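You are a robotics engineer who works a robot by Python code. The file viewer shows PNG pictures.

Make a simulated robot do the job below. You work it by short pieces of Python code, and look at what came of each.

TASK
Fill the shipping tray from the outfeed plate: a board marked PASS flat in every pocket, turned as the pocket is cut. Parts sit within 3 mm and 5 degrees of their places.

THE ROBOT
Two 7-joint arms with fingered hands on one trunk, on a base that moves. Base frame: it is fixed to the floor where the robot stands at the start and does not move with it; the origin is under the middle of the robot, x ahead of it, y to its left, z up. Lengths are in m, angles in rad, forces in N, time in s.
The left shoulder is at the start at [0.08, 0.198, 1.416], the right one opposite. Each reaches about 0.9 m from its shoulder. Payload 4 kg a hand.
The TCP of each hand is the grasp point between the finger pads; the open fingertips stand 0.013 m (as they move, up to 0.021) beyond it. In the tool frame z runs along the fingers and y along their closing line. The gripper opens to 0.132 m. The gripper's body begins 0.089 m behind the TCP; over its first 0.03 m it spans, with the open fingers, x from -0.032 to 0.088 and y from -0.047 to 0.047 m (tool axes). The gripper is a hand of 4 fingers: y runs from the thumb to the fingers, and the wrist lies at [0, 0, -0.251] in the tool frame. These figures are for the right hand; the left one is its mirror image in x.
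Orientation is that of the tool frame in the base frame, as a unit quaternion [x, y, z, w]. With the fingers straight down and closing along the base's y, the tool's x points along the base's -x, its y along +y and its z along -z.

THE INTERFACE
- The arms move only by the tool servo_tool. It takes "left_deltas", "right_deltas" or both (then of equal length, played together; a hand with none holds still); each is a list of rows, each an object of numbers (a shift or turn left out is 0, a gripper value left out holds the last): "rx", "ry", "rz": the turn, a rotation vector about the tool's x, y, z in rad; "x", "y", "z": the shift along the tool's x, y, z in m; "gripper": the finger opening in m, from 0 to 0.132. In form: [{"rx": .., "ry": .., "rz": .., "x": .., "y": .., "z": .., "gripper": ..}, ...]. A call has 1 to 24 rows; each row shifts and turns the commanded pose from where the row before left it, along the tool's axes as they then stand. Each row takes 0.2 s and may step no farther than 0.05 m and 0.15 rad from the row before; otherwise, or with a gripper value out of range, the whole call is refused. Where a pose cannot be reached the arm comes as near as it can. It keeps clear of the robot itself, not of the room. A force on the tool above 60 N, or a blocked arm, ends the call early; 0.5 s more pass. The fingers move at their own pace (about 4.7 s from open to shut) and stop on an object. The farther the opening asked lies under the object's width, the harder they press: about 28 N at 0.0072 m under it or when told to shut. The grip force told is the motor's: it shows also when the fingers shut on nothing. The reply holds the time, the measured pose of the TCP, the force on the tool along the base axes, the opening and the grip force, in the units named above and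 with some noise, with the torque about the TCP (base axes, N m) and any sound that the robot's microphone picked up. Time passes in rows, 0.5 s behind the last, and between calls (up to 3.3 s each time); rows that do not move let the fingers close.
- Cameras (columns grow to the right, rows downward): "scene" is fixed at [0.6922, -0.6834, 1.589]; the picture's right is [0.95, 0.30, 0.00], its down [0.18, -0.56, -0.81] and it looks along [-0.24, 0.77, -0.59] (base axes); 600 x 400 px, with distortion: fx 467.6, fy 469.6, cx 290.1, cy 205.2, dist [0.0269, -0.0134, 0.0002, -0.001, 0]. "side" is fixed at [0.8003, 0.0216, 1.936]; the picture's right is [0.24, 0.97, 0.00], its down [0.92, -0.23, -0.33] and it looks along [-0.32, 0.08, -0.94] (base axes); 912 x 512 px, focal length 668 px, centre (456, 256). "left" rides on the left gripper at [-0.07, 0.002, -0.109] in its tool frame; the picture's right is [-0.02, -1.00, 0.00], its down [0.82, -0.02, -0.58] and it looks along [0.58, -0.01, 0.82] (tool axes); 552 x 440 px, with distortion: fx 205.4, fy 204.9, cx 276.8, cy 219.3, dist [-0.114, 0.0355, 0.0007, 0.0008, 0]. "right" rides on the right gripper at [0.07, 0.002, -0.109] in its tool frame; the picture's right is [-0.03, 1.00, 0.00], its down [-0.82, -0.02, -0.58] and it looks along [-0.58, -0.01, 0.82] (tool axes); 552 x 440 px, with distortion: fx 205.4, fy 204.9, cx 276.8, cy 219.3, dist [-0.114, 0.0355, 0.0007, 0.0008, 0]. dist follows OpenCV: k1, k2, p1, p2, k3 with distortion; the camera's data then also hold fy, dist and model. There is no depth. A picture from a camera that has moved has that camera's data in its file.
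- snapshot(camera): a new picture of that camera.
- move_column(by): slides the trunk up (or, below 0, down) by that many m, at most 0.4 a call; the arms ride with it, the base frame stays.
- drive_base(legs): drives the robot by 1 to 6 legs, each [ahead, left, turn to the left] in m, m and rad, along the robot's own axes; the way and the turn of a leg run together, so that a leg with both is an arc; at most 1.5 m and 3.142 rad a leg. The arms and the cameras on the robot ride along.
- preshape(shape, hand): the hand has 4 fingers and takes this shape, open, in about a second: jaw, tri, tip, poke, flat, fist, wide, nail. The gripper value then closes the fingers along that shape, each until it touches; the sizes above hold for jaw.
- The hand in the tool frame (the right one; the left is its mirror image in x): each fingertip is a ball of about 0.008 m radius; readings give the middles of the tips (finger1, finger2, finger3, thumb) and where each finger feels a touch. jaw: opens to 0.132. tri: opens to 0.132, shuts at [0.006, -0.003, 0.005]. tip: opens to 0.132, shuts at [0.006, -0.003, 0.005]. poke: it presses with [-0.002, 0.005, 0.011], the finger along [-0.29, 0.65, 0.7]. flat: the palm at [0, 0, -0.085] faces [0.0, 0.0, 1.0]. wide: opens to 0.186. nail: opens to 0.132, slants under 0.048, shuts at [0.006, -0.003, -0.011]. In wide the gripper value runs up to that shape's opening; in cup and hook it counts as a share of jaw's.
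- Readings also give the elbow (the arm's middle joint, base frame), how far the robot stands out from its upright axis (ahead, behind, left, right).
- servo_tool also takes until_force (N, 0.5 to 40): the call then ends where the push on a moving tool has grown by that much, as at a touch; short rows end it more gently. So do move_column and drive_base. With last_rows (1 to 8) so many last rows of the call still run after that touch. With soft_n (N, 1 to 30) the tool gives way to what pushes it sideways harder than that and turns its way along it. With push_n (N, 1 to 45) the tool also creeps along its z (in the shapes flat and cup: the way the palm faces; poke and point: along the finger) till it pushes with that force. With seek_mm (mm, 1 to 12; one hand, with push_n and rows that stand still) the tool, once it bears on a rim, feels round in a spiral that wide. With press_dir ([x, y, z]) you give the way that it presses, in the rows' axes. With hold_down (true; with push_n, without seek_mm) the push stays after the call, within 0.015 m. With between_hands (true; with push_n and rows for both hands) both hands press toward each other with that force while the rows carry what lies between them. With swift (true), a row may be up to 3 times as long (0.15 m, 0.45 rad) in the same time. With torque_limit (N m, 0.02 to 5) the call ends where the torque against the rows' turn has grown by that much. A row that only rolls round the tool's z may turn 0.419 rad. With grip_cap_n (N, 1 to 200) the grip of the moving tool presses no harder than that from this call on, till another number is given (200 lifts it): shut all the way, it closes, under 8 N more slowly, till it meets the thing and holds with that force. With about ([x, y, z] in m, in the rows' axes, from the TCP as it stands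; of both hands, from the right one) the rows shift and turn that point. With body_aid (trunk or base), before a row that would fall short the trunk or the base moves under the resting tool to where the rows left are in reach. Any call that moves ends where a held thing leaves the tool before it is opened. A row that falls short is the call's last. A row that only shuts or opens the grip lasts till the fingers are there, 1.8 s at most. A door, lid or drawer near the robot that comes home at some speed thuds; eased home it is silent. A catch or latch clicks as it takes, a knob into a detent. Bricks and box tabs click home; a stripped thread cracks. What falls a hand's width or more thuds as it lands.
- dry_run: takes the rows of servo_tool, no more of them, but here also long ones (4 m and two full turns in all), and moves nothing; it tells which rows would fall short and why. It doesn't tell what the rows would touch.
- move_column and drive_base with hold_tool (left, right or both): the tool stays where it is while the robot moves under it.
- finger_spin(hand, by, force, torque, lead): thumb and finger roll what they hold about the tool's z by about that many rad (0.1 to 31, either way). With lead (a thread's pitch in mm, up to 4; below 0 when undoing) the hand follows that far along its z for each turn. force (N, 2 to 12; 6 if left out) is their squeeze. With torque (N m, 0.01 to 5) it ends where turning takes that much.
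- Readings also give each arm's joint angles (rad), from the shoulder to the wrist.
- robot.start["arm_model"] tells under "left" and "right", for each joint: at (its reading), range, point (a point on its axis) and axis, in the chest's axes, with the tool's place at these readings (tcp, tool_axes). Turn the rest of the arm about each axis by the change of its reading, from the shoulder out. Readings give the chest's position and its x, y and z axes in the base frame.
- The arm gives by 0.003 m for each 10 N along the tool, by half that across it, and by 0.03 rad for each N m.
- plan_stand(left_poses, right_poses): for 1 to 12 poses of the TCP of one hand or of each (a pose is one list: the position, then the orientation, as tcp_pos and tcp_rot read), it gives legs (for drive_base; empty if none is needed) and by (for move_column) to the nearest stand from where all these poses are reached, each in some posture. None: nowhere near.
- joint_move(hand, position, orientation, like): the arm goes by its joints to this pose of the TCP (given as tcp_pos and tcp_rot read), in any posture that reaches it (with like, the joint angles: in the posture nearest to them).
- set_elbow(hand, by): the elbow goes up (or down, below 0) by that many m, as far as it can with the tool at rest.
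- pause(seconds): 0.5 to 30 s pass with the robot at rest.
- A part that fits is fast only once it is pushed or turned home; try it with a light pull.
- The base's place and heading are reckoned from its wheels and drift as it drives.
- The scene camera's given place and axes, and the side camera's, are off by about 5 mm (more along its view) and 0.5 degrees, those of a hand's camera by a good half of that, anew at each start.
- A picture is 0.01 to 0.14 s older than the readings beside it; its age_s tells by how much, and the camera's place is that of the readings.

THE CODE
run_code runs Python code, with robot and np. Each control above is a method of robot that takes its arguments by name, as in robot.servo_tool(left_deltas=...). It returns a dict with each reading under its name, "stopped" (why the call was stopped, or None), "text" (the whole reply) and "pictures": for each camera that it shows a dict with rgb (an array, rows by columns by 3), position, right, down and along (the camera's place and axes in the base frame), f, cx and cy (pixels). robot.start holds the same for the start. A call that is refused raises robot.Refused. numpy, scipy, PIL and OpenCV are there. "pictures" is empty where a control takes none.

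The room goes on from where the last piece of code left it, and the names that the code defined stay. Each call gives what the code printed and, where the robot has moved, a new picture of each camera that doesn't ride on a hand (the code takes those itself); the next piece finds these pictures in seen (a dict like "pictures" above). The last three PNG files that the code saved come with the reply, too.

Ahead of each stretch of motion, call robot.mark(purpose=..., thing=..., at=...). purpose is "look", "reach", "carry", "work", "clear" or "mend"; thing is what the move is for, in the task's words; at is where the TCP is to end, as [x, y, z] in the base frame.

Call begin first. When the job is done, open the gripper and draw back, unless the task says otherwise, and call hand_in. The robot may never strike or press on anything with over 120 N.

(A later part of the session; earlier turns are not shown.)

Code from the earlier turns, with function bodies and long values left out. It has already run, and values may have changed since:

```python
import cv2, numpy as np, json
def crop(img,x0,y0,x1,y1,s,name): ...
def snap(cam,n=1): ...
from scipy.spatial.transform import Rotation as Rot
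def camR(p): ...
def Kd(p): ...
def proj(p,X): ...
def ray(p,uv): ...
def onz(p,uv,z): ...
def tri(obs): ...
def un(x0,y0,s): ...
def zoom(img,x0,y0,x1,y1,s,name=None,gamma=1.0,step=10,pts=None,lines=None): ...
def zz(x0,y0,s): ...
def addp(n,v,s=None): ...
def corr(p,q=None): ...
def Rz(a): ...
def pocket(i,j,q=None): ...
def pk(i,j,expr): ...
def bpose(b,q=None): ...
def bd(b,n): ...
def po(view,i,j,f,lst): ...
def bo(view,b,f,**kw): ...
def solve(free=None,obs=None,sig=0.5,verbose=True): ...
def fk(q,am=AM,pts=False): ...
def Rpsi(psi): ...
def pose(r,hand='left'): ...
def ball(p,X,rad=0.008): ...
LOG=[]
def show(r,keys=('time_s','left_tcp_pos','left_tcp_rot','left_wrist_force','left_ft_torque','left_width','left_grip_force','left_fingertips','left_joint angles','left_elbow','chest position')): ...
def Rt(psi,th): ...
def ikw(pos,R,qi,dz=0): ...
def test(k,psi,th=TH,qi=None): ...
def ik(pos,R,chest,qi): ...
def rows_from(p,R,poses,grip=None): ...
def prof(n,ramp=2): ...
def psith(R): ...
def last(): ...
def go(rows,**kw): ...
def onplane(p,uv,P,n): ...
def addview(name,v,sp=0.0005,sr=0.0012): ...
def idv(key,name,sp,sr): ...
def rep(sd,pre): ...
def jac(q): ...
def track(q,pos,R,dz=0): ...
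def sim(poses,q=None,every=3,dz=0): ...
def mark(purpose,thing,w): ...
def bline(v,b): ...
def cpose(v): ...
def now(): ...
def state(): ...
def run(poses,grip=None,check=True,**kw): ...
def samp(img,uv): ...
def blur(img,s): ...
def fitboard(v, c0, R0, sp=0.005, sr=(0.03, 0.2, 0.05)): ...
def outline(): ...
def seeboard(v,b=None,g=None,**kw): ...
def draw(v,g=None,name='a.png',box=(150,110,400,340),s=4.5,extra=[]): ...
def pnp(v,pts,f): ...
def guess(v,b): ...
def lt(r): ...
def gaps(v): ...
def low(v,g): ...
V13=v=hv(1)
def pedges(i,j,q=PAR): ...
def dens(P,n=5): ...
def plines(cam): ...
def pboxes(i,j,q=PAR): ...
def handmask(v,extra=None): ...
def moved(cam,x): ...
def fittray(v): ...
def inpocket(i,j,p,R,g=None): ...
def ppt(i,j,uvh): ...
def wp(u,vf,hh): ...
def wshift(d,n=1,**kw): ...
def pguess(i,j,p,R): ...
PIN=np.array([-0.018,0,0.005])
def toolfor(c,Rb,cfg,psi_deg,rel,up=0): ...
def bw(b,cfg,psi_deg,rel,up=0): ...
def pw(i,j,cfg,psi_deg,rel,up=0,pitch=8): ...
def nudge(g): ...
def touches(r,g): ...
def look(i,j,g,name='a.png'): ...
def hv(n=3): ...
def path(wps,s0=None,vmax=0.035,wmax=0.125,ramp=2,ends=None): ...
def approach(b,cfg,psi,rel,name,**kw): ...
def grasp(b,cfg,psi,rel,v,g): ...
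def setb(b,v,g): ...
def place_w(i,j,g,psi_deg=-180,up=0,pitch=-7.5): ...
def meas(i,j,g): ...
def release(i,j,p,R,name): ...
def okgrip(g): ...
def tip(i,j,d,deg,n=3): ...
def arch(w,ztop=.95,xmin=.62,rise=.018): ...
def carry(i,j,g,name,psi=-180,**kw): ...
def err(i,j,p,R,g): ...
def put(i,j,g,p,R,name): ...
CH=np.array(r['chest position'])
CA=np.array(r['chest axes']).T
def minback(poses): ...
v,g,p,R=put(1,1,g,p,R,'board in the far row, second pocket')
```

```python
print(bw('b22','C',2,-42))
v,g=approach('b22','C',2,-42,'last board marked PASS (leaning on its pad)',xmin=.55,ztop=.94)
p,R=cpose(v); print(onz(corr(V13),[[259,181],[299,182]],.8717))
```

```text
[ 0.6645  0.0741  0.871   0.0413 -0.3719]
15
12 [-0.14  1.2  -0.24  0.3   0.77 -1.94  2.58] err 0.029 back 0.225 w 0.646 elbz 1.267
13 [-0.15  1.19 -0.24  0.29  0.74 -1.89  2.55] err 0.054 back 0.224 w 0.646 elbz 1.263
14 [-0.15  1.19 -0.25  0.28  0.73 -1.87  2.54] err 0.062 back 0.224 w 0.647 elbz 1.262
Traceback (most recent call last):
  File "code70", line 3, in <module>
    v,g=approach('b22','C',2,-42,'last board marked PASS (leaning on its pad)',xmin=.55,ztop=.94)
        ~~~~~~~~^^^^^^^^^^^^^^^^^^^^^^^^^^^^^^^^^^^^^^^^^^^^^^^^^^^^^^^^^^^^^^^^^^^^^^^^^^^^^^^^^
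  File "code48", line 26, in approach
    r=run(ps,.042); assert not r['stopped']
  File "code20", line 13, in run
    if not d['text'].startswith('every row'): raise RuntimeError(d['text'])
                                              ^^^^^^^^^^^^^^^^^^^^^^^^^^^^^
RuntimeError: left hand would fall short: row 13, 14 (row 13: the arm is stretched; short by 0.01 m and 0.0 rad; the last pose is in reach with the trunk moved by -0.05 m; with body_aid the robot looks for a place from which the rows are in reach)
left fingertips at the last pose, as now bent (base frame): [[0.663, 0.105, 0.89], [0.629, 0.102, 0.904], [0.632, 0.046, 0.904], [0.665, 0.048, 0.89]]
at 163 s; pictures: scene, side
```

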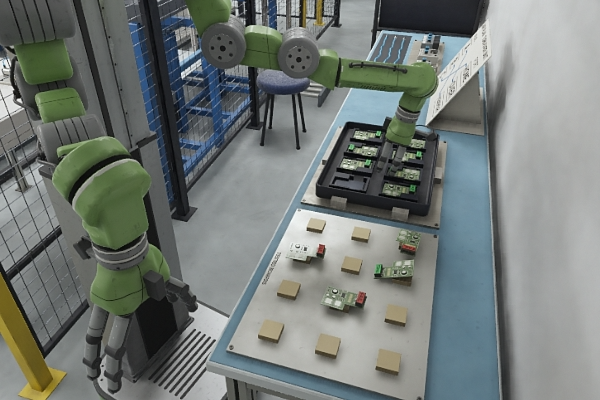

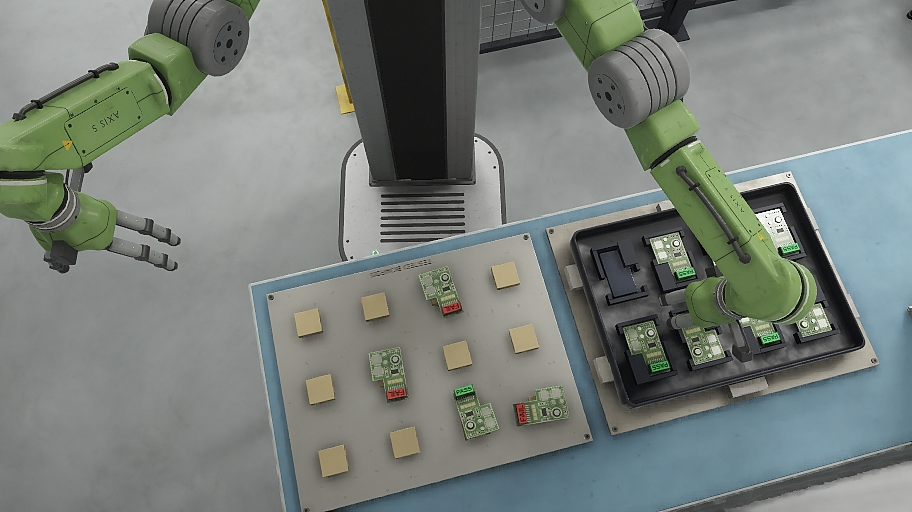

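```python
w=bw('b22','C',2,-42,.055); fw=0.06*CA[:,0]*[1,1,0]; w[:3]-=fw
s0,_=state(); m=(s0+w)/2; m[2]=.945; a_=s0+(w-s0)*.1; a_[2]=.932
ps=path([s0+[0,0,.018,0,0],a_,m,w],vmax=.04,ends=[.15,.4,.7]); q=sim(ps,every=0); print(minback(ps))
CH0=CH.copy(); CH=CH+fw; s=w.copy(); s[:3]+=fw
for ww in [bw('b22','C',2,-42),bw('b22','C',2,-42,.06),pw(0,0,'C',0,-14,.04),pw(0,0,'C',0,-14)]:
    q=sim(path([ww],s),q,0); s=ww
CH=CH0
```

```text
13 [-0.16  0.49  0.84  0.06  0.9  -2.15  2.74] err 0.000 back 0.156 w 0.596 elbz 1.262
[0.224 0.221 0.214 0.206 0.201 0.199 0.2   0.205 0.21  0.218 0.229 0.238 0.243 0.246]
0.11426822045496497
3 [-0.16  0.6   0.54  0.14  0.81 -1.99  2.63] err 0.000 back 0.171 w 0.621 elbz 1.238
3 [-0.16  0.49  0.86  0.05  0.91 -2.17  2.75] err 0.000 back 0.155 w 0.594 elbz 1.263
11 [ 0.46 -0.66  1.63  0.6   0.92 -2.54  2.33] err 0.000 back -0.016 w 0.430 elbz 1.215
2 [ 0.46 -0.59  1.46  0.64  0.83 -2.42  2.25] err 0.000 back -0.007 w 0.453 elbz 1.193
at 163 s; pictures: none, as the robot has not moved
```

```python
w=bw('b22','C',2,-42,.13)
s0,_=state(); m=(s0+w)/2; m[2]=.975; a_=s0+(w-s0)*.1; a_[2]=.94
ps=path([s0+[0,0,.018,0,0],a_,m,w],vmax=.04,ends=[.15,.4,.7]); q=sim(ps,every=0)
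s=bw('b22','C',2,-42,.02)
for ww in [bw('b22','C',2,-42),bw('b22','C',2,-42,.02)]:
    q=sim(path([ww],s),q,0,dz=-.11); s=ww
s=bw('b22','C',2,-42,.08)
for ww in [pw(0,0,'C',0,-14,.04),pw(0,0,'C',0,-14)]:
    q=sim(path([ww],s),q,0,dz=-.05); s=ww
p_,R_=now(); print(robot.dry_run(left_deltas=rows_from(p_,R_,ps))['text'])
```

```text
13 [-0.15  0.92  0.47  0.07  0.97 -2.27  2.8 ] err 0.000 back 0.209 w 0.627 elbz 1.316
2 [-0.15  0.94  0.36  0.13  0.93 -2.22  2.77] err 0.000 back 0.211 w 0.633 elbz 1.195
2 [-0.15  0.92  0.47  0.08  0.97 -2.27  2.8 ] err 0.000 back 0.209 w 0.627 elbz 1.206
11 [ 0.39 -0.38  1.64  0.4   1.14 -2.77  2.59] err 0.000 back 0.019 w 0.454 elbz 1.189
2 [ 0.39 -0.35  1.44  0.53  1.05 -2.67  2.5 ] err 0.000 back 0.025 w 0.472 elbz 1.160
every row is in reach
left fingertips at the last pose, as now bent (base frame): [[0.663, 0.105, 1.0], [0.63, 0.102, 1.013], [0.633, 0.046, 1.013], [0.666, 0.048, 1.0]]
at 163 s; pictures: scene, side
```

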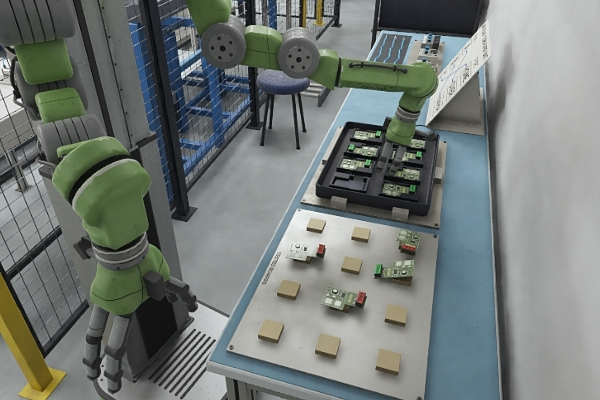

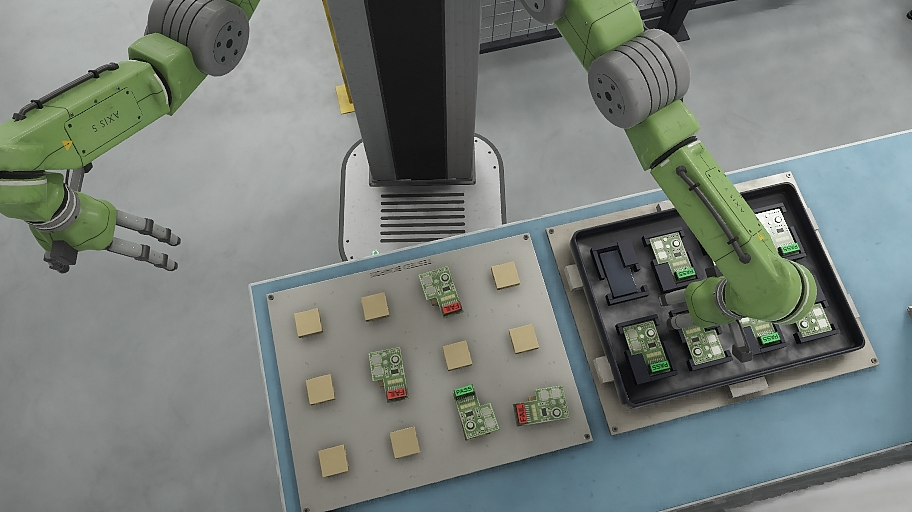

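```python
r=run(ps,.042); assert not r['stopped']
r=robot.move_column(by=-0.105); LOG.append(r); show(r); CH=np.array(r['chest position'])
v=hv(); g=seeboard(v,g=guess(v,'b22')); draw(v,g,box=(130,0,420,320),s=3)
print(onz(corr(V13),[[259,181],[299,182]],.8717), state()[0])
```

```text
miss mm [ 1.3 -0.  -2.9] rot [ 0.002  0.004 -0.   ]
stopped None | time_s: 166.6 | tcp_pos: [0.6507, 0.0743, 1.011] | tcp_rot: [-0.021, 0.982, -0.002, -0.186] | wrist_force: [0.6, -0.1, 0.7] | ft_torque: [-0.04, -0.02, -0.01] | width: 0.0413 | grip_force: 0.0 | fingertips: [[-0.0179, 0.0282, 0.006], [0.018, 0.0291, 0.0048], [0.0178, -0.0284, 0.005], [-0.0186, -0.0293, 0.0048]] | joint angles: [-0.147, 0.866, 0.497, 0.133, 1.007, -2.328, 2.85] | elbow: [0.4589, 0.1853, 1.3021] | chest position: [0.0584, 0.1145, 1.4133]
stopped None | time_s: 168.3 | tcp_pos: [0.6508, 0.0749, 0.9082] | tcp_rot: [-0.021, 0.982, -0.002, -0.186] | wrist_force: [-0.1, -0.7, 0.1] | ft_torque: [0.0, -0.03, -0.03] | width: 0.0413 | grip_force: 0.2 | fingertips: [[-0.0179, 0.0282, 0.006], [0.018, 0.0291, 0.0048], [0.0178, -0.0284, 0.005], [-0.0186, -0.0293, 0.0048]] | joint angles: [-0.145, 0.857, 0.433, 0.236, 1.045, -2.381, 2.89] | elbow: [0.4559, 0.188, 1.1908] | chest position: [0.0587, 0.1136, 1.3149]
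ncc 0.62 pinch in board mm [19.1  7.9 30.1] world [0.6938 0.0842 0.8748] ypr [-176.8   20.3    1. ] tool y in board [-0.014 -1.     0.016]
[[0.6232 0.0973 0.8717]
 [0.5841 0.0967 0.8717]] [ 0.6658  0.0753  0.8964  0.0415 -0.376 ]
at 168 s; pictures: scene, side, a.png
```

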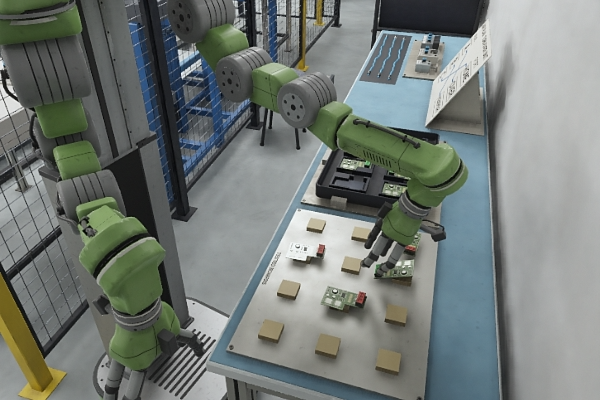

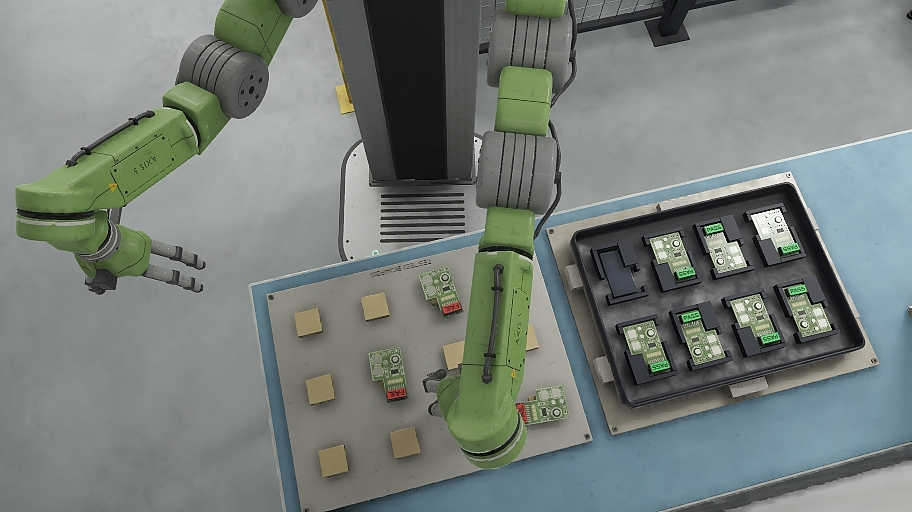

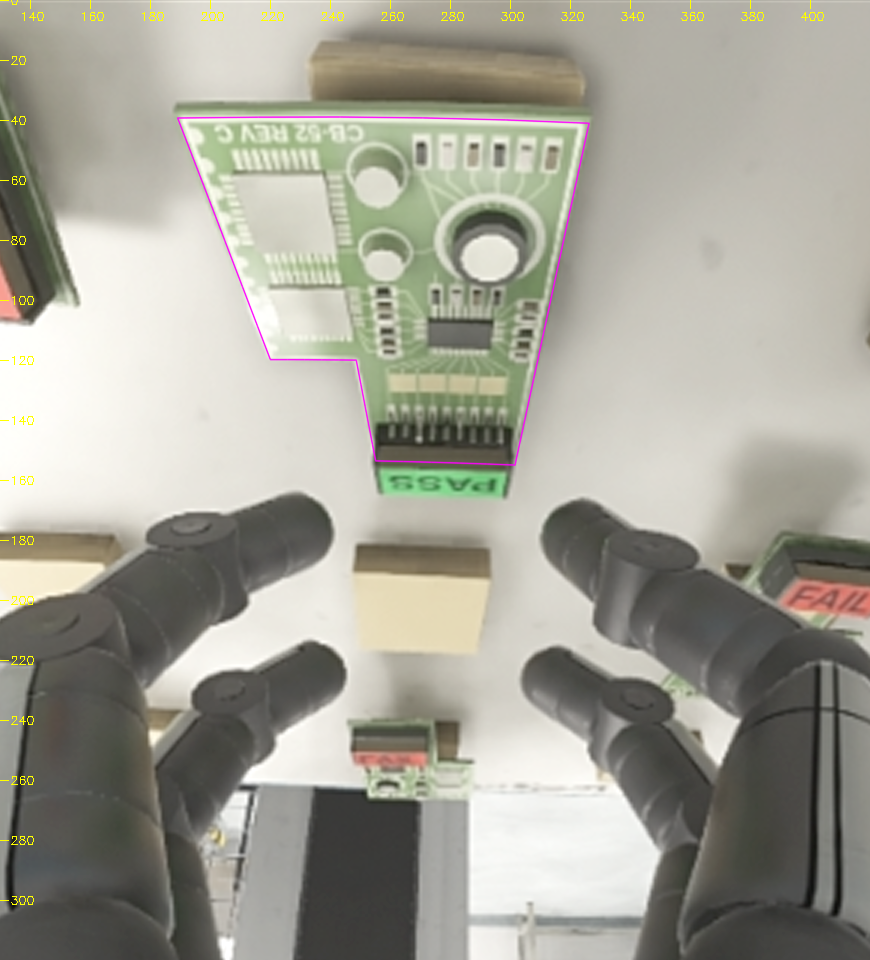

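```python
GP=np.array([0.031,0.0082,0.008]); setb('b22',v,g); print(onz(corr(v),[[248,191],[293,192]],.8717))
r=run(path([bw('b22','C',2,-42,.012),bw('b22','C',2,-42,.0005)],vmax=.01)); assert not r['stopped']
v=hv(); g=seeboard(v,g=guess(v,'b22')); d=nudge(g); draw(v,g,'b.png',box=(130,0,420,320),s=3); assert np.linalg.norm(list(d.values()))<.0045
d={k:x*.8 for k,x in d.items()}
r=go([dict(d,gripper=.037),dict(gripper=0.0),dict()],grip_cap_n=3); show(r)
v=hv(); g=seeboard(v,g=g); touches(r,g); draw(v,g,box=(130,0,420,320),s=3)
```

```text
[[0.6239 0.0968 0.8717]
 [0.6255 0.0591 0.8717]]
miss mm [ 0.8 -0.1 -2. ] rot [-0.004 -0.002  0.003]
stopped None | time_s: 169.6 | tcp_pos: [0.6462, 0.0734, 0.8813] | tcp_rot: [-0.029, 0.982, -0.007, -0.188] | wrist_force: [0.1, -0.6, -0.6] | ft_torque: [-0.03, -0.02, 0.02] | width: 0.0413 | grip_force: 0.0 | fingertips: [[-0.0179, 0.0282, 0.006], [0.018, 0.0291, 0.0048], [0.0178, -0.0284, 0.005], [-0.0186, -0.0293, 0.0048]] | joint angles: [-0.145, 0.864, 0.347, 0.271, 0.998, -2.299, 2.843] | elbow: [0.4577, 0.1863, 1.179] | chest position: [0.0588, 0.1136, 1.3149]
ncc 0.46 pinch in board mm [31.   8.   6.9] world [0.6941 0.0838 0.8743] ypr [-176.9   20.3    0.9] tool y in board [ 0.006 -1.     0.014]
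stopped None | time_s: 172.5 | tcp_pos: [0.6466, 0.0728, 0.8821] | tcp_rot: [-0.029, 0.982, -0.007, -0.186] | wrist_force: [0.4, -0.6, -0.9] | ft_torque: [0.0, 0.02, -0.01] | width: 0.0154 | grip_force: 2.8 | fingertips: [[-0.0184, 0.0229, 0.0052], [0.0183, 0.0051, 0.005], [0.0176, -0.006, 0.0052], [-0.018, -0.0213, 0.0058]] | touch: [[-0.0183, 0.016, 0.0053], None, None, [-0.0179, -0.0146, 0.0062]] | joint angles: [-0.145, 0.853, 0.365, 0.269, 1.004, -2.304, 2.85] | elbow: [0.4511, 0.185, 1.1802] | chest position: [0.0587, 0.1136, 1.3149]
ncc 0.50 pinch in board mm [29.9  9.2  7.7] world [0.6928 0.0827 0.8737] ypr [-177.1   19.3    0.3] tool y in board [ 0.008 -1.     0.003]
  touch in board [30.  -6.8  7.3] from ball centre [ 0.1  6.9 -0. ]
  touch in board [30.7 23.8  6.8] from ball centre [ 0.4 -6.7 -0.2]
at 172 s; pictures: scene, side, b.png, a.png
```

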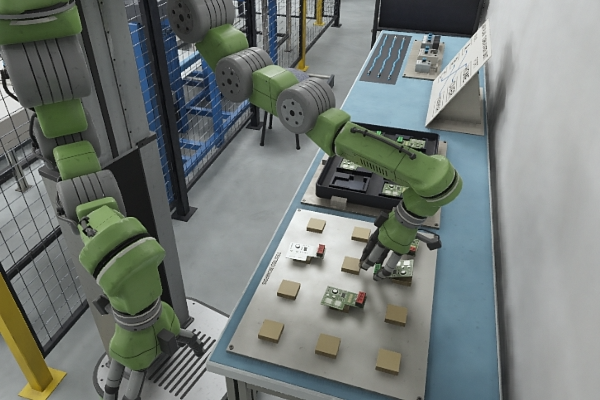

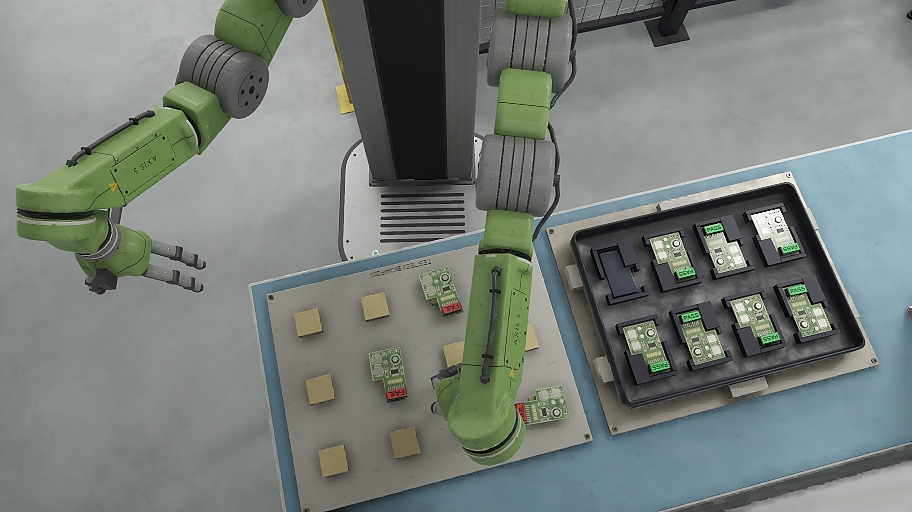

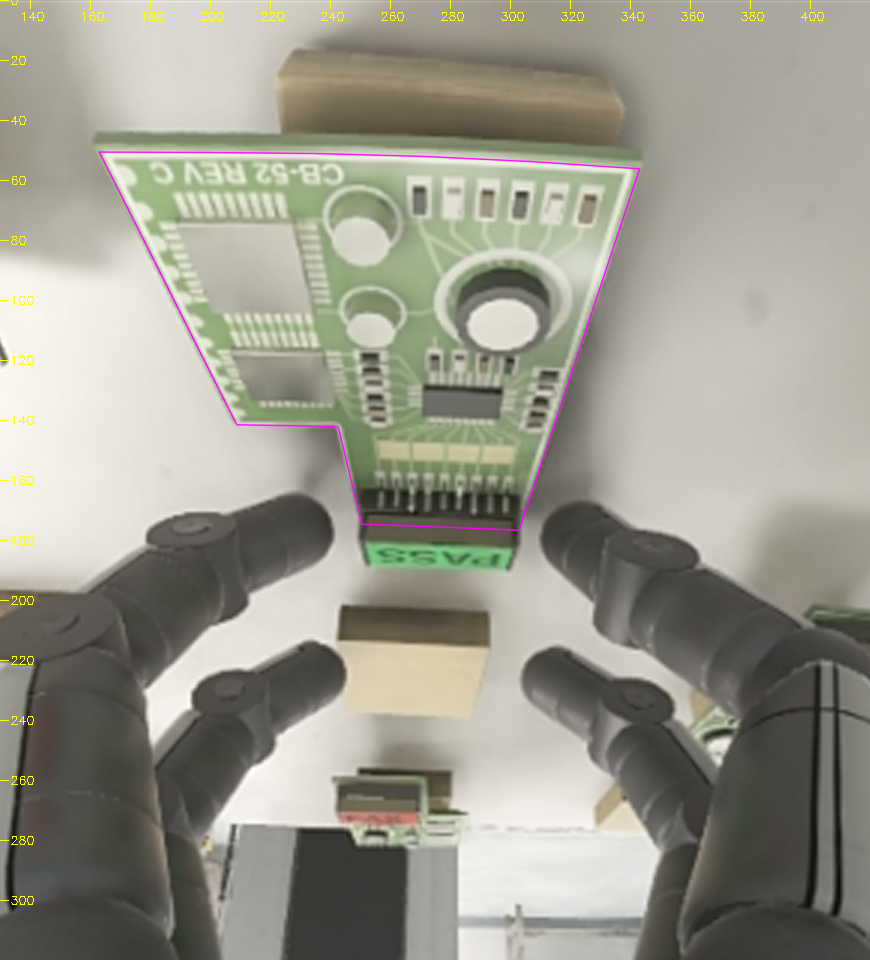

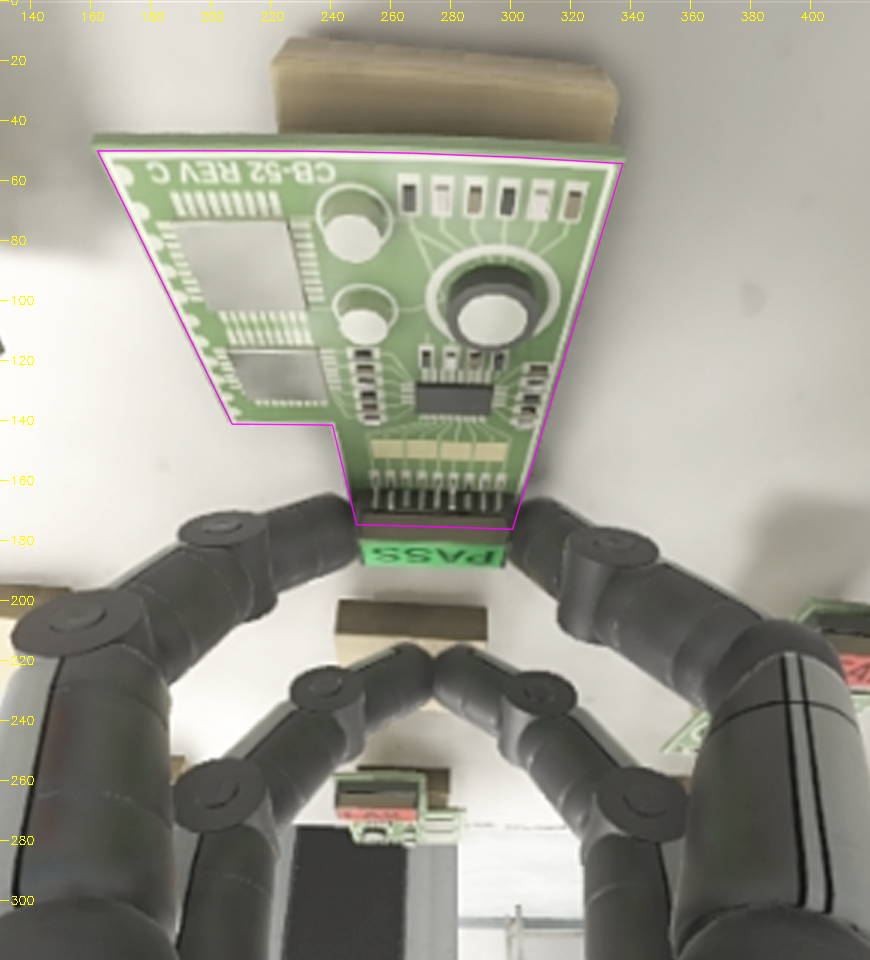

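```python
mark('carry','last board marked PASS to the near row, first pocket',pw(0,0,'C',0,-14))
s0,_=state(); print(s0); w=s0.copy(); w[2]=.8895; w[0]+=.002
r=run(path([w],vmax=.004))
p,R=now(); v=hv(); best=None
def pivot(g,deg):
    Q=Rot.from_rotvec(g[1][:,1]*np.radians(deg)).as_matrix(); return PIN+Q@(g[0]-PIN),Q@g[1]
c_=max([fitboard(v,*pivot(g,dg)) for dg in (0,-13,-26)],key=lambda x:x[2]); g=seeboard(v,g=c_[:2]); touches(r,g); draw(v,g,box=(130,0,420,320),s=3)
```

```text
[ 0.6625  0.0721  0.8711  0.0582 -0.3757]
miss mm [ 0.2  2.3 -0.7] rot [0.006 0.004 0.003]
stopped None | time_s: 174.2 | tcp_pos: [0.648, 0.074, 0.8999] | tcp_rot: [-0.029, 0.982, -0.003, -0.188] | wrist_force: [0.2, -0.1, -0.6] | ft_torque: [0.01, 0.01, 0.0] | width: 0.0153 | grip_force: 3.4 | fingertips: [[-0.0184, 0.0229, 0.0052], [0.0183, 0.0065, 0.0062], [0.0176, -0.006, 0.0052], [-0.018, -0.0213, 0.0058]] | touch: [[-0.0183, 0.0169, 0.0048], None, None, [-0.0177, -0.0148, 0.006]] | joint angles: [-0.145, 0.857, 0.428, 0.222, 1.026, -2.349, 2.883] | elbow: [0.4564, 0.1852, 1.1908] | chest position: [0.0586, 0.1137, 1.3149]
ncc 0.62 pinch in board mm [30.1  9.1  7.9] world [0.6952 0.0852 0.8883] ypr [-176.8   13.8   -0.1] tool y in board [ 0.003 -1.     0.005]
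  touch in board [29.8 -7.8  8. ] from ball centre [-0.2  6.   0.4]
  touch in board [30.9 23.9  7.2] from ball centre [ 0.4 -6.5  0. ]
at 174 s; pictures: scene, side, a.png
```

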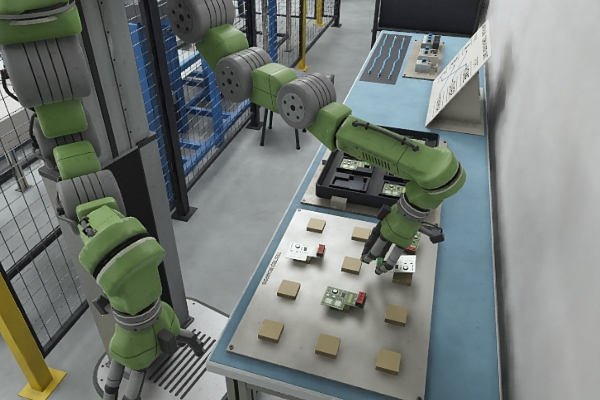

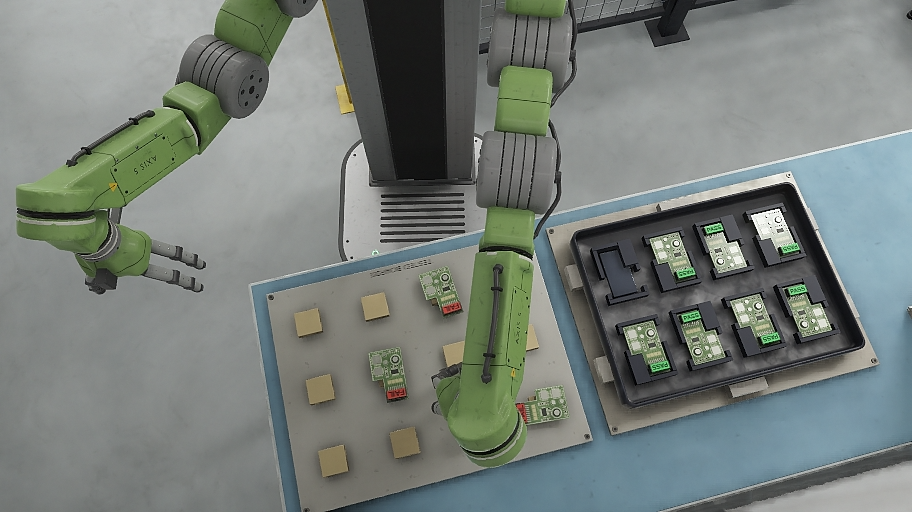

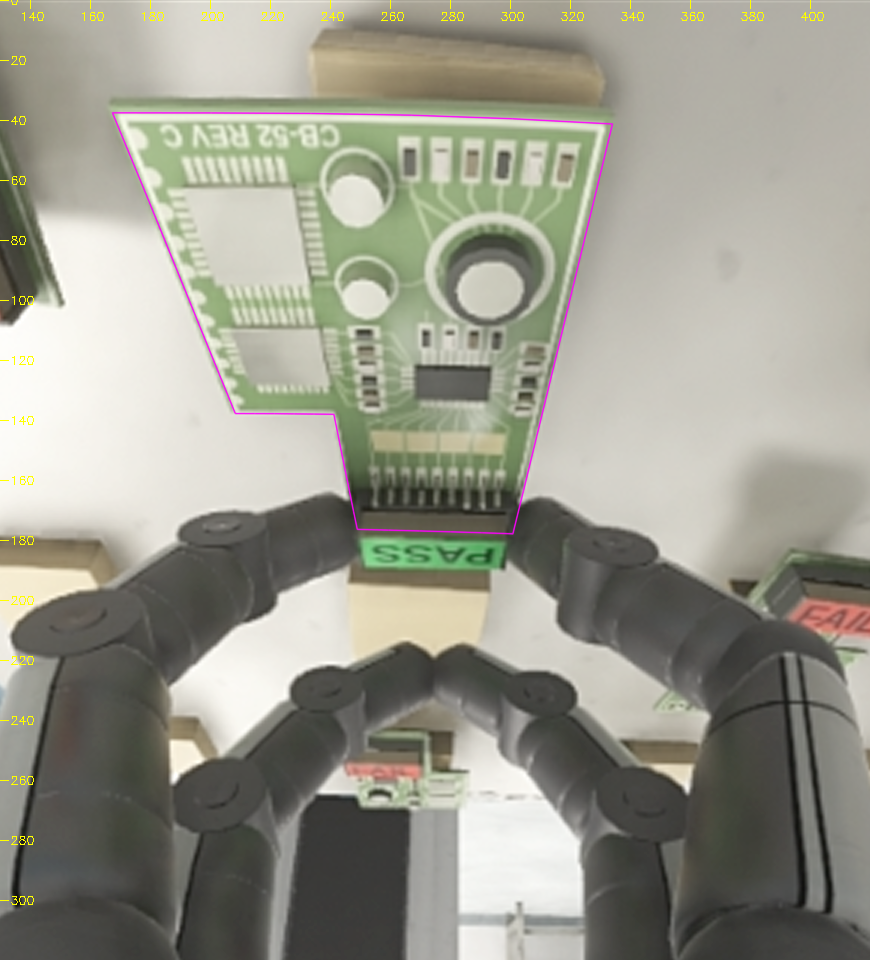

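```python
r=go([dict(gripper=0.0),dict(),dict()],grip_cap_n=1.8); show(r)
v=hv(); c_=max([fitboard(v,*pivot(g,dg)) for dg in (0,-10,-20)],key=lambda x:x[2]); g=seeboard(v,g=c_[:2]); touches(r,g); draw(v,g,box=(130,0,420,320),s=3)
```

```text
stopped None | time_s: 174.9 | tcp_pos: [0.6482, 0.0739, 0.8999] | tcp_rot: [-0.029, 0.982, -0.003, -0.188] | wrist_force: [0.7, 0.1, 0.1] | ft_torque: [0.02, -0.01, 0.0] | width: 0.0152 | grip_force: 2.0 | fingertips: [[-0.0176, 0.0223, 0.0054], [0.0183, 0.0065, 0.0062], [0.0178, -0.0067, 0.0056], [-0.018, -0.0213, 0.0058]] | touch: [[-0.0181, 0.0159, 0.0046], None, None, [-0.0174, -0.0154, 0.0061]] | joint angles: [-0.145, 0.859, 0.426, 0.222, 1.026, -2.347, 2.883] | elbow: [0.4556, 0.1876, 1.1922] | chest position: [0.0587, 0.1137, 1.3149]
ncc 0.64 pinch in board mm [30.   9.3  8.2] world [0.6953 0.0854 0.8872] ypr [-176.4   12.5    0.3] tool y in board [-0.003 -1.     0.011]
  touch in board [29.6 -6.6  8.6] from ball centre [-0.8  6.4  0.3]
  touch in board [31.1 24.7  7.4] from ball centre [ 0.6 -5.9  0.2]
at 175 s; pictures: scene, side, a.png
```

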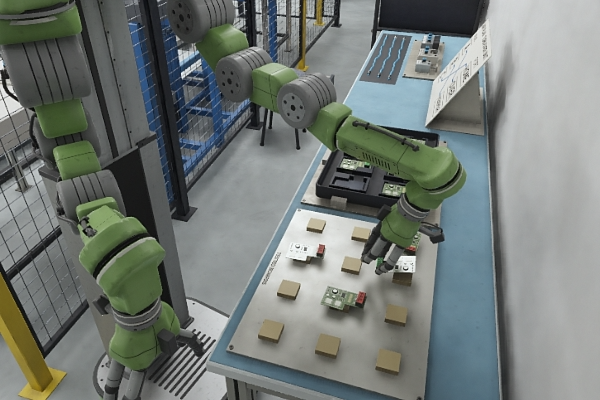

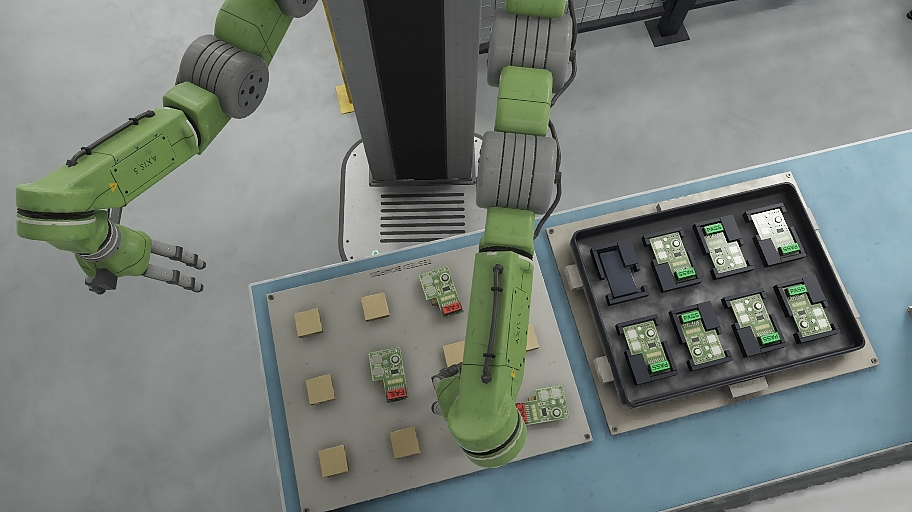

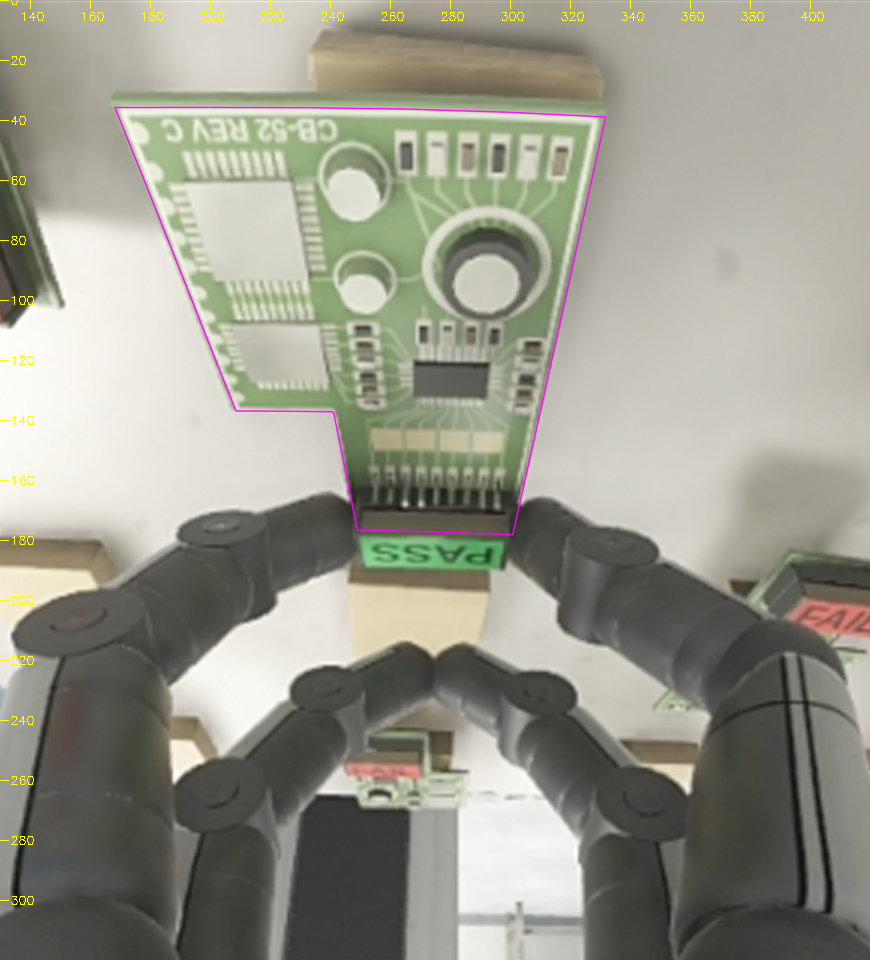

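```python
r=go([dict(gripper=0.0),dict(),dict(),dict(),dict()],grip_cap_n=1); show(r)
v=hv(); c_=max([fitboard(v,*pivot(g,dg)) for dg in (0,-10,-20)],key=lambda x:x[2]); g=seeboard(v,g=c_[:2]); touches(r,g); draw(v,g,box=(130,0,420,320),s=3)
```

```text
stopped None | time_s: 176.0 | tcp_pos: [0.6483, 0.0739, 0.8999] | tcp_rot: [-0.029, 0.982, -0.003, -0.188] | wrist_force: [-0.6, -0.7, 0.2] | ft_torque: [0.01, 0.03, 0.01] | width: 0.0165 | grip_force: 0.7 | fingertips: [[-0.0176, 0.0223, 0.0054], [0.0184, 0.0067, 0.0056], [0.0186, -0.0067, 0.0054], [-0.0178, -0.021, 0.0047]] | touch: [[-0.0181, 0.0161, 0.0055], None, None, [-0.0185, -0.0142, 0.0052]] | joint angles: [-0.145, 0.859, 0.426, 0.222, 1.026, -2.347, 2.883] | elbow: [0.4556, 0.1876, 1.1922] | chest position: [0.0587, 0.1136, 1.3149]
ncc 0.70 pinch in board mm [30.5  9.2  8.9] world [0.6937 0.0853 0.8771] ypr [-176.4   -5.2   -0.3] tool y in board [-0.002 -1.     0.001]
  touch in board [30.5 -6.9  8.4] from ball centre [-0.4  6.2 -0.2]
  touch in board [30.1 23.4  8.6] from ball centre [-0.5 -6.8 -0.7]
at 176 s; pictures: scene, side, a.png
```

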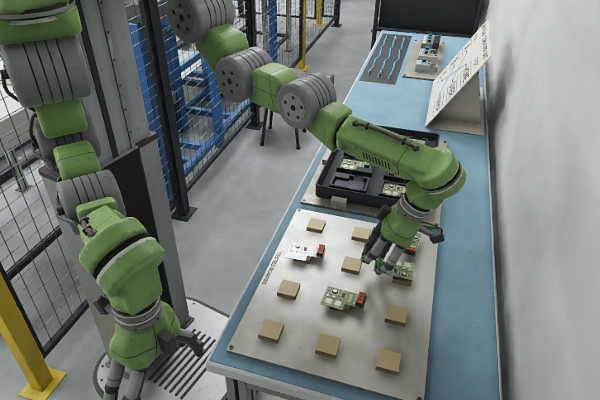

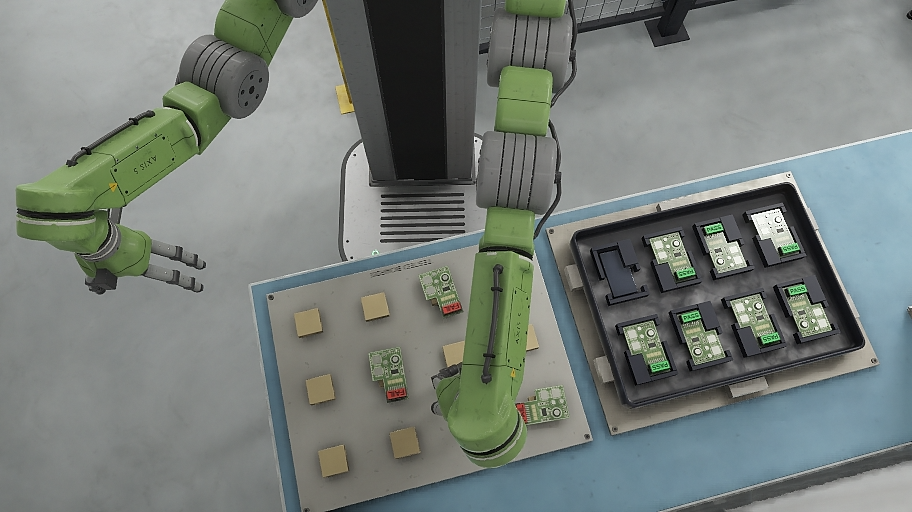

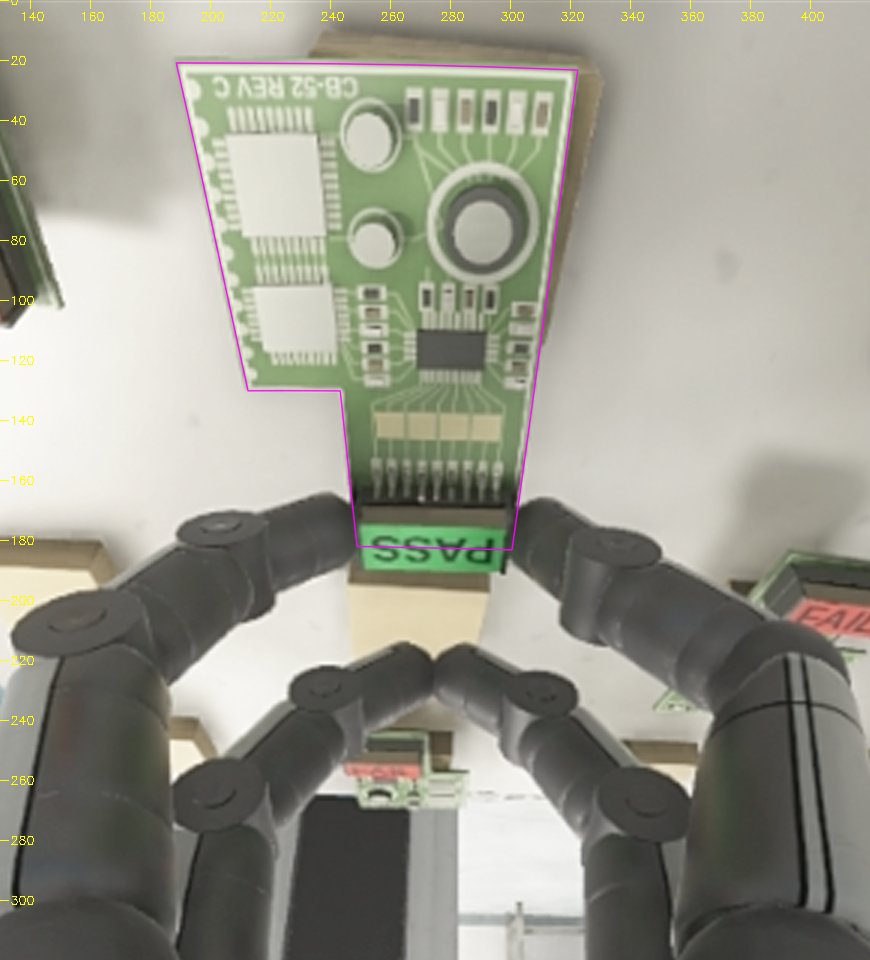

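```python
r=go([dict(gripper=0.0),dict()],grip_cap_n=13); show(r)
v=hv(2); g=seeboard(v,g=g); touches(r,g); x=g[1].T@(PIN-g[0]); assert x[2]<.0098 and r['left_grip_force']>10
r=robot.move_column(by=0.065); LOG.append(r); show(r); CH=np.array(r['chest position'])
v=hv(2); g=seeboard(v,g=g); touches(r,g)
w=place_w(0,0,g,0,up=.018); s0,_=state(); print(s0,w)
ps=path([s0+(w-s0)*.5+[0,0,.016,0,0],s0+(w-s0)*.88+[0,0,.022,0,0],w+[0,0,.01,0,0],w],vmax=.036,ends=[.15,.4,.7]); minback(ps); sim(ps)
p_,R_=now(); print(robot.dry_run(left_deltas=rows_from(p_,R_,ps))['text'])
```

```text
stopped None | time_s: 176.6 | tcp_pos: [0.6483, 0.0739, 0.8999] | tcp_rot: [-0.029, 0.982, -0.003, -0.188] | wrist_force: [0.0, -0.2, -0.8] | ft_torque: [0.04, 0.0, -0.01] | width: 0.0166 | grip_force: 12.7 | fingertips: [[-0.0182, 0.0215, 0.0051], [0.018, 0.0047, 0.0057], [0.018, -0.0052, 0.0049], [-0.018, -0.0201, 0.0052]] | touch: [[-0.0178, 0.0158, 0.0052], None, None, [-0.0185, -0.0149, 0.005]] | joint angles: [-0.145, 0.859, 0.426, 0.222, 1.026, -2.347, 2.883] | elbow: [0.4556, 0.1876, 1.1922] | chest position: [0.0587, 0.1136, 1.3149]
ncc 0.69 pinch in board mm [30.6  9.1  8.3] world [0.6938 0.0852 0.8774] ypr [-176.4   -5.8   -0.2] tool y in board [-0.001 -1.     0.002]
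  touch in board [30.8 -6.7  8.2] from ball centre [ 0.4  5.7 -0. ]
  touch in board [30.1 24.   8.2] from ball centre [-0.5 -5.2  0.1]
stopped None | time_s: 177.9 | tcp_pos: [0.6491, 0.073, 0.965] | tcp_rot: [-0.029, 0.982, -0.002, -0.187] | wrist_force: [-0.4, -0.3, -0.5] | ft_torque: [-0.01, -0.01, 0.01] | width: 0.0166 | grip_force: 13.0 | fingertips: [[-0.0182, 0.0215, 0.0051], [0.018, 0.0047, 0.0057], [0.018, -0.0052, 0.0049], [-0.018, -0.0201, 0.0052]] | touch: [[-0.0175, 0.0165, 0.0048], None, None, [-0.0175, -0.0149, 0.0055]] | joint angles: [-0.145, 0.852, 0.457, 0.204, 1.033, -2.358, 2.892] | elbow: [0.4549, 0.1886, 1.2554] | chest position: [0.0614, 0.1153, 1.3747]
ncc 0.69 pinch in board mm [30.7  9.   8.2] world [0.6929 0.0852 0.9419] ypr [-176.3   -6.3    0.2] tool y in board [-0.003 -1.     0.009]
  touch in board [31.1 -7.5  8.7] from ball centre [0.6 5.  0.4]
  touch in board [31.3 23.9  7.7] from ball centre [ 0.5 -5.2 -0.1]
[ 0.664   0.0743  0.9535  0.0604 -0.3787] [ 0.5053  0.3622  0.9165  0.0012 -0.3995]
[0.289 0.279 0.263 0.241 0.221 0.201 0.182 0.164 0.148 0.133 0.121 0.115 0.115 0.116]
0 [-0.14  0.84  0.47  0.21  1.03 -2.36  2.89] err 0.000 back 0.201 w 0.624 elbz 1.254
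3 [-0.06  0.45  0.96  0.18  1.13 -2.53  2.93] err 0.000 back 0.149 w 0.577 elbz 1.231
6 [ 0.08  0.05  1.35  0.21  1.2  -2.68  2.88] err 0.000 back 0.086 w 0.519 elbz 1.216
9 [ 0.26 -0.25  1.55  0.34  1.2  -2.78  2.75] err 0.000 back 0.037 w 0.475 elbz 1.203
12 [ 0.39 -0.36  1.48  0.52  1.15 -2.78  2.6 ] err 0.000 back 0.023 w 0.466 elbz 1.178
13 [ 0.39 -0.35  1.46  0.54  1.14 -2.77  2.59] err 0.000 back 0.024 w 0.468 elbz 1.174
every row is in reach
left fingertips at the last pose, as now bent (base frame): [[0.505, 0.384, 0.916], [0.472, 0.368, 0.93], [0.472, 0.358, 0.93], [0.505, 0.343, 0.916]]
at 178 s; pictures: scene, side
```

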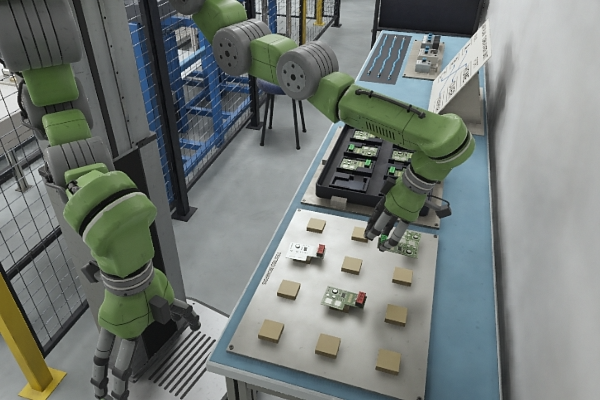

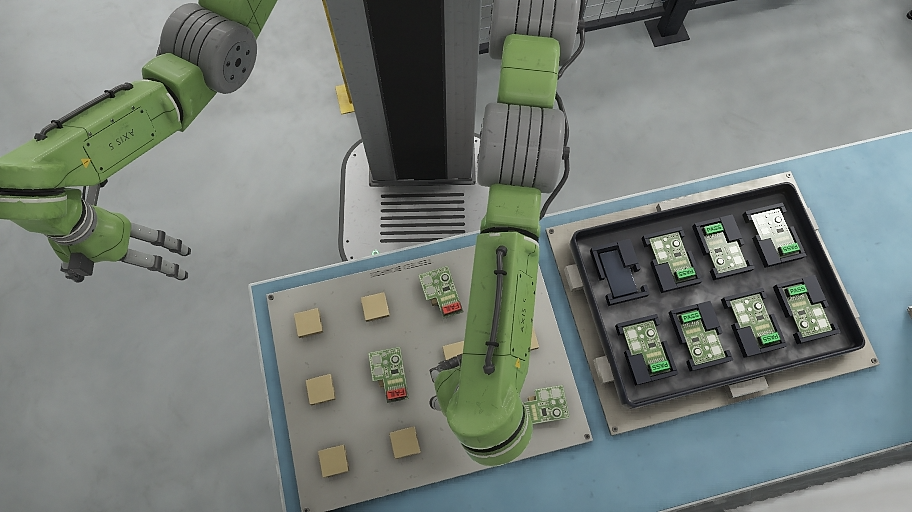

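```python
r=run(ps); print(r['stopped'])
assert not r['stopped']
v,g,p,R=look(0,0,g)
```

```text
miss mm [ 0.4  0.5 -1.2] rot [0.001 0.002 0.   ]
stopped None | time_s: 181.8 | tcp_pos: [0.4906, 0.3623, 0.9263] | tcp_rot: [0.0, 0.98, 0.001, -0.199] | wrist_force: [0.0, 0.7, -0.7] | ft_torque: [-0.01, 0.0, 0.0] | width: 0.0166 | grip_force: 13.0 | fingertips: [[-0.0182, 0.0215, 0.0051], [0.018, 0.0047, 0.0057], [0.018, -0.0052, 0.0049], [-0.018, -0.0201, 0.0052]] | touch: [[-0.0179, 0.0163, 0.005], None, None, [-0.0179, -0.0148, 0.0052]] | joint angles: [0.389, -0.349, 1.48, 0.485, 1.068, -2.691, 2.524] | elbow: [0.2842, 0.3134, 1.1809] | chest position: [0.0597, 0.1166, 1.3788]
None
ncc 0.68 pinch in board mm [30.6  9.2  8.5] world [0.5349 0.3719 0.9028] ypr [-180.    -7.7   -0.2] tool y in board [ 0.001 -1.    -0.002]
tray fit n 426 score 0.92 tcp shift mm [-1.5  1.5 -0.2] rot [0.     0.0087 0.0021]
board in pocket mm [ 3.3 -0.5 22.7] ypr [-0.1 -8.2 -0.2]
{'A': [-38.0, 25.5, 16.7], 'B': [-38.1, -26.5, 16.8], 'C': [7.4, -26.5, 23.4], 'E': [44.7, -9.6, 28.7], 'F': [44.7, 25.4, 28.6]}
pinch above wall mm 28.1
at 182 s; pictures: scene, side, a.png
```

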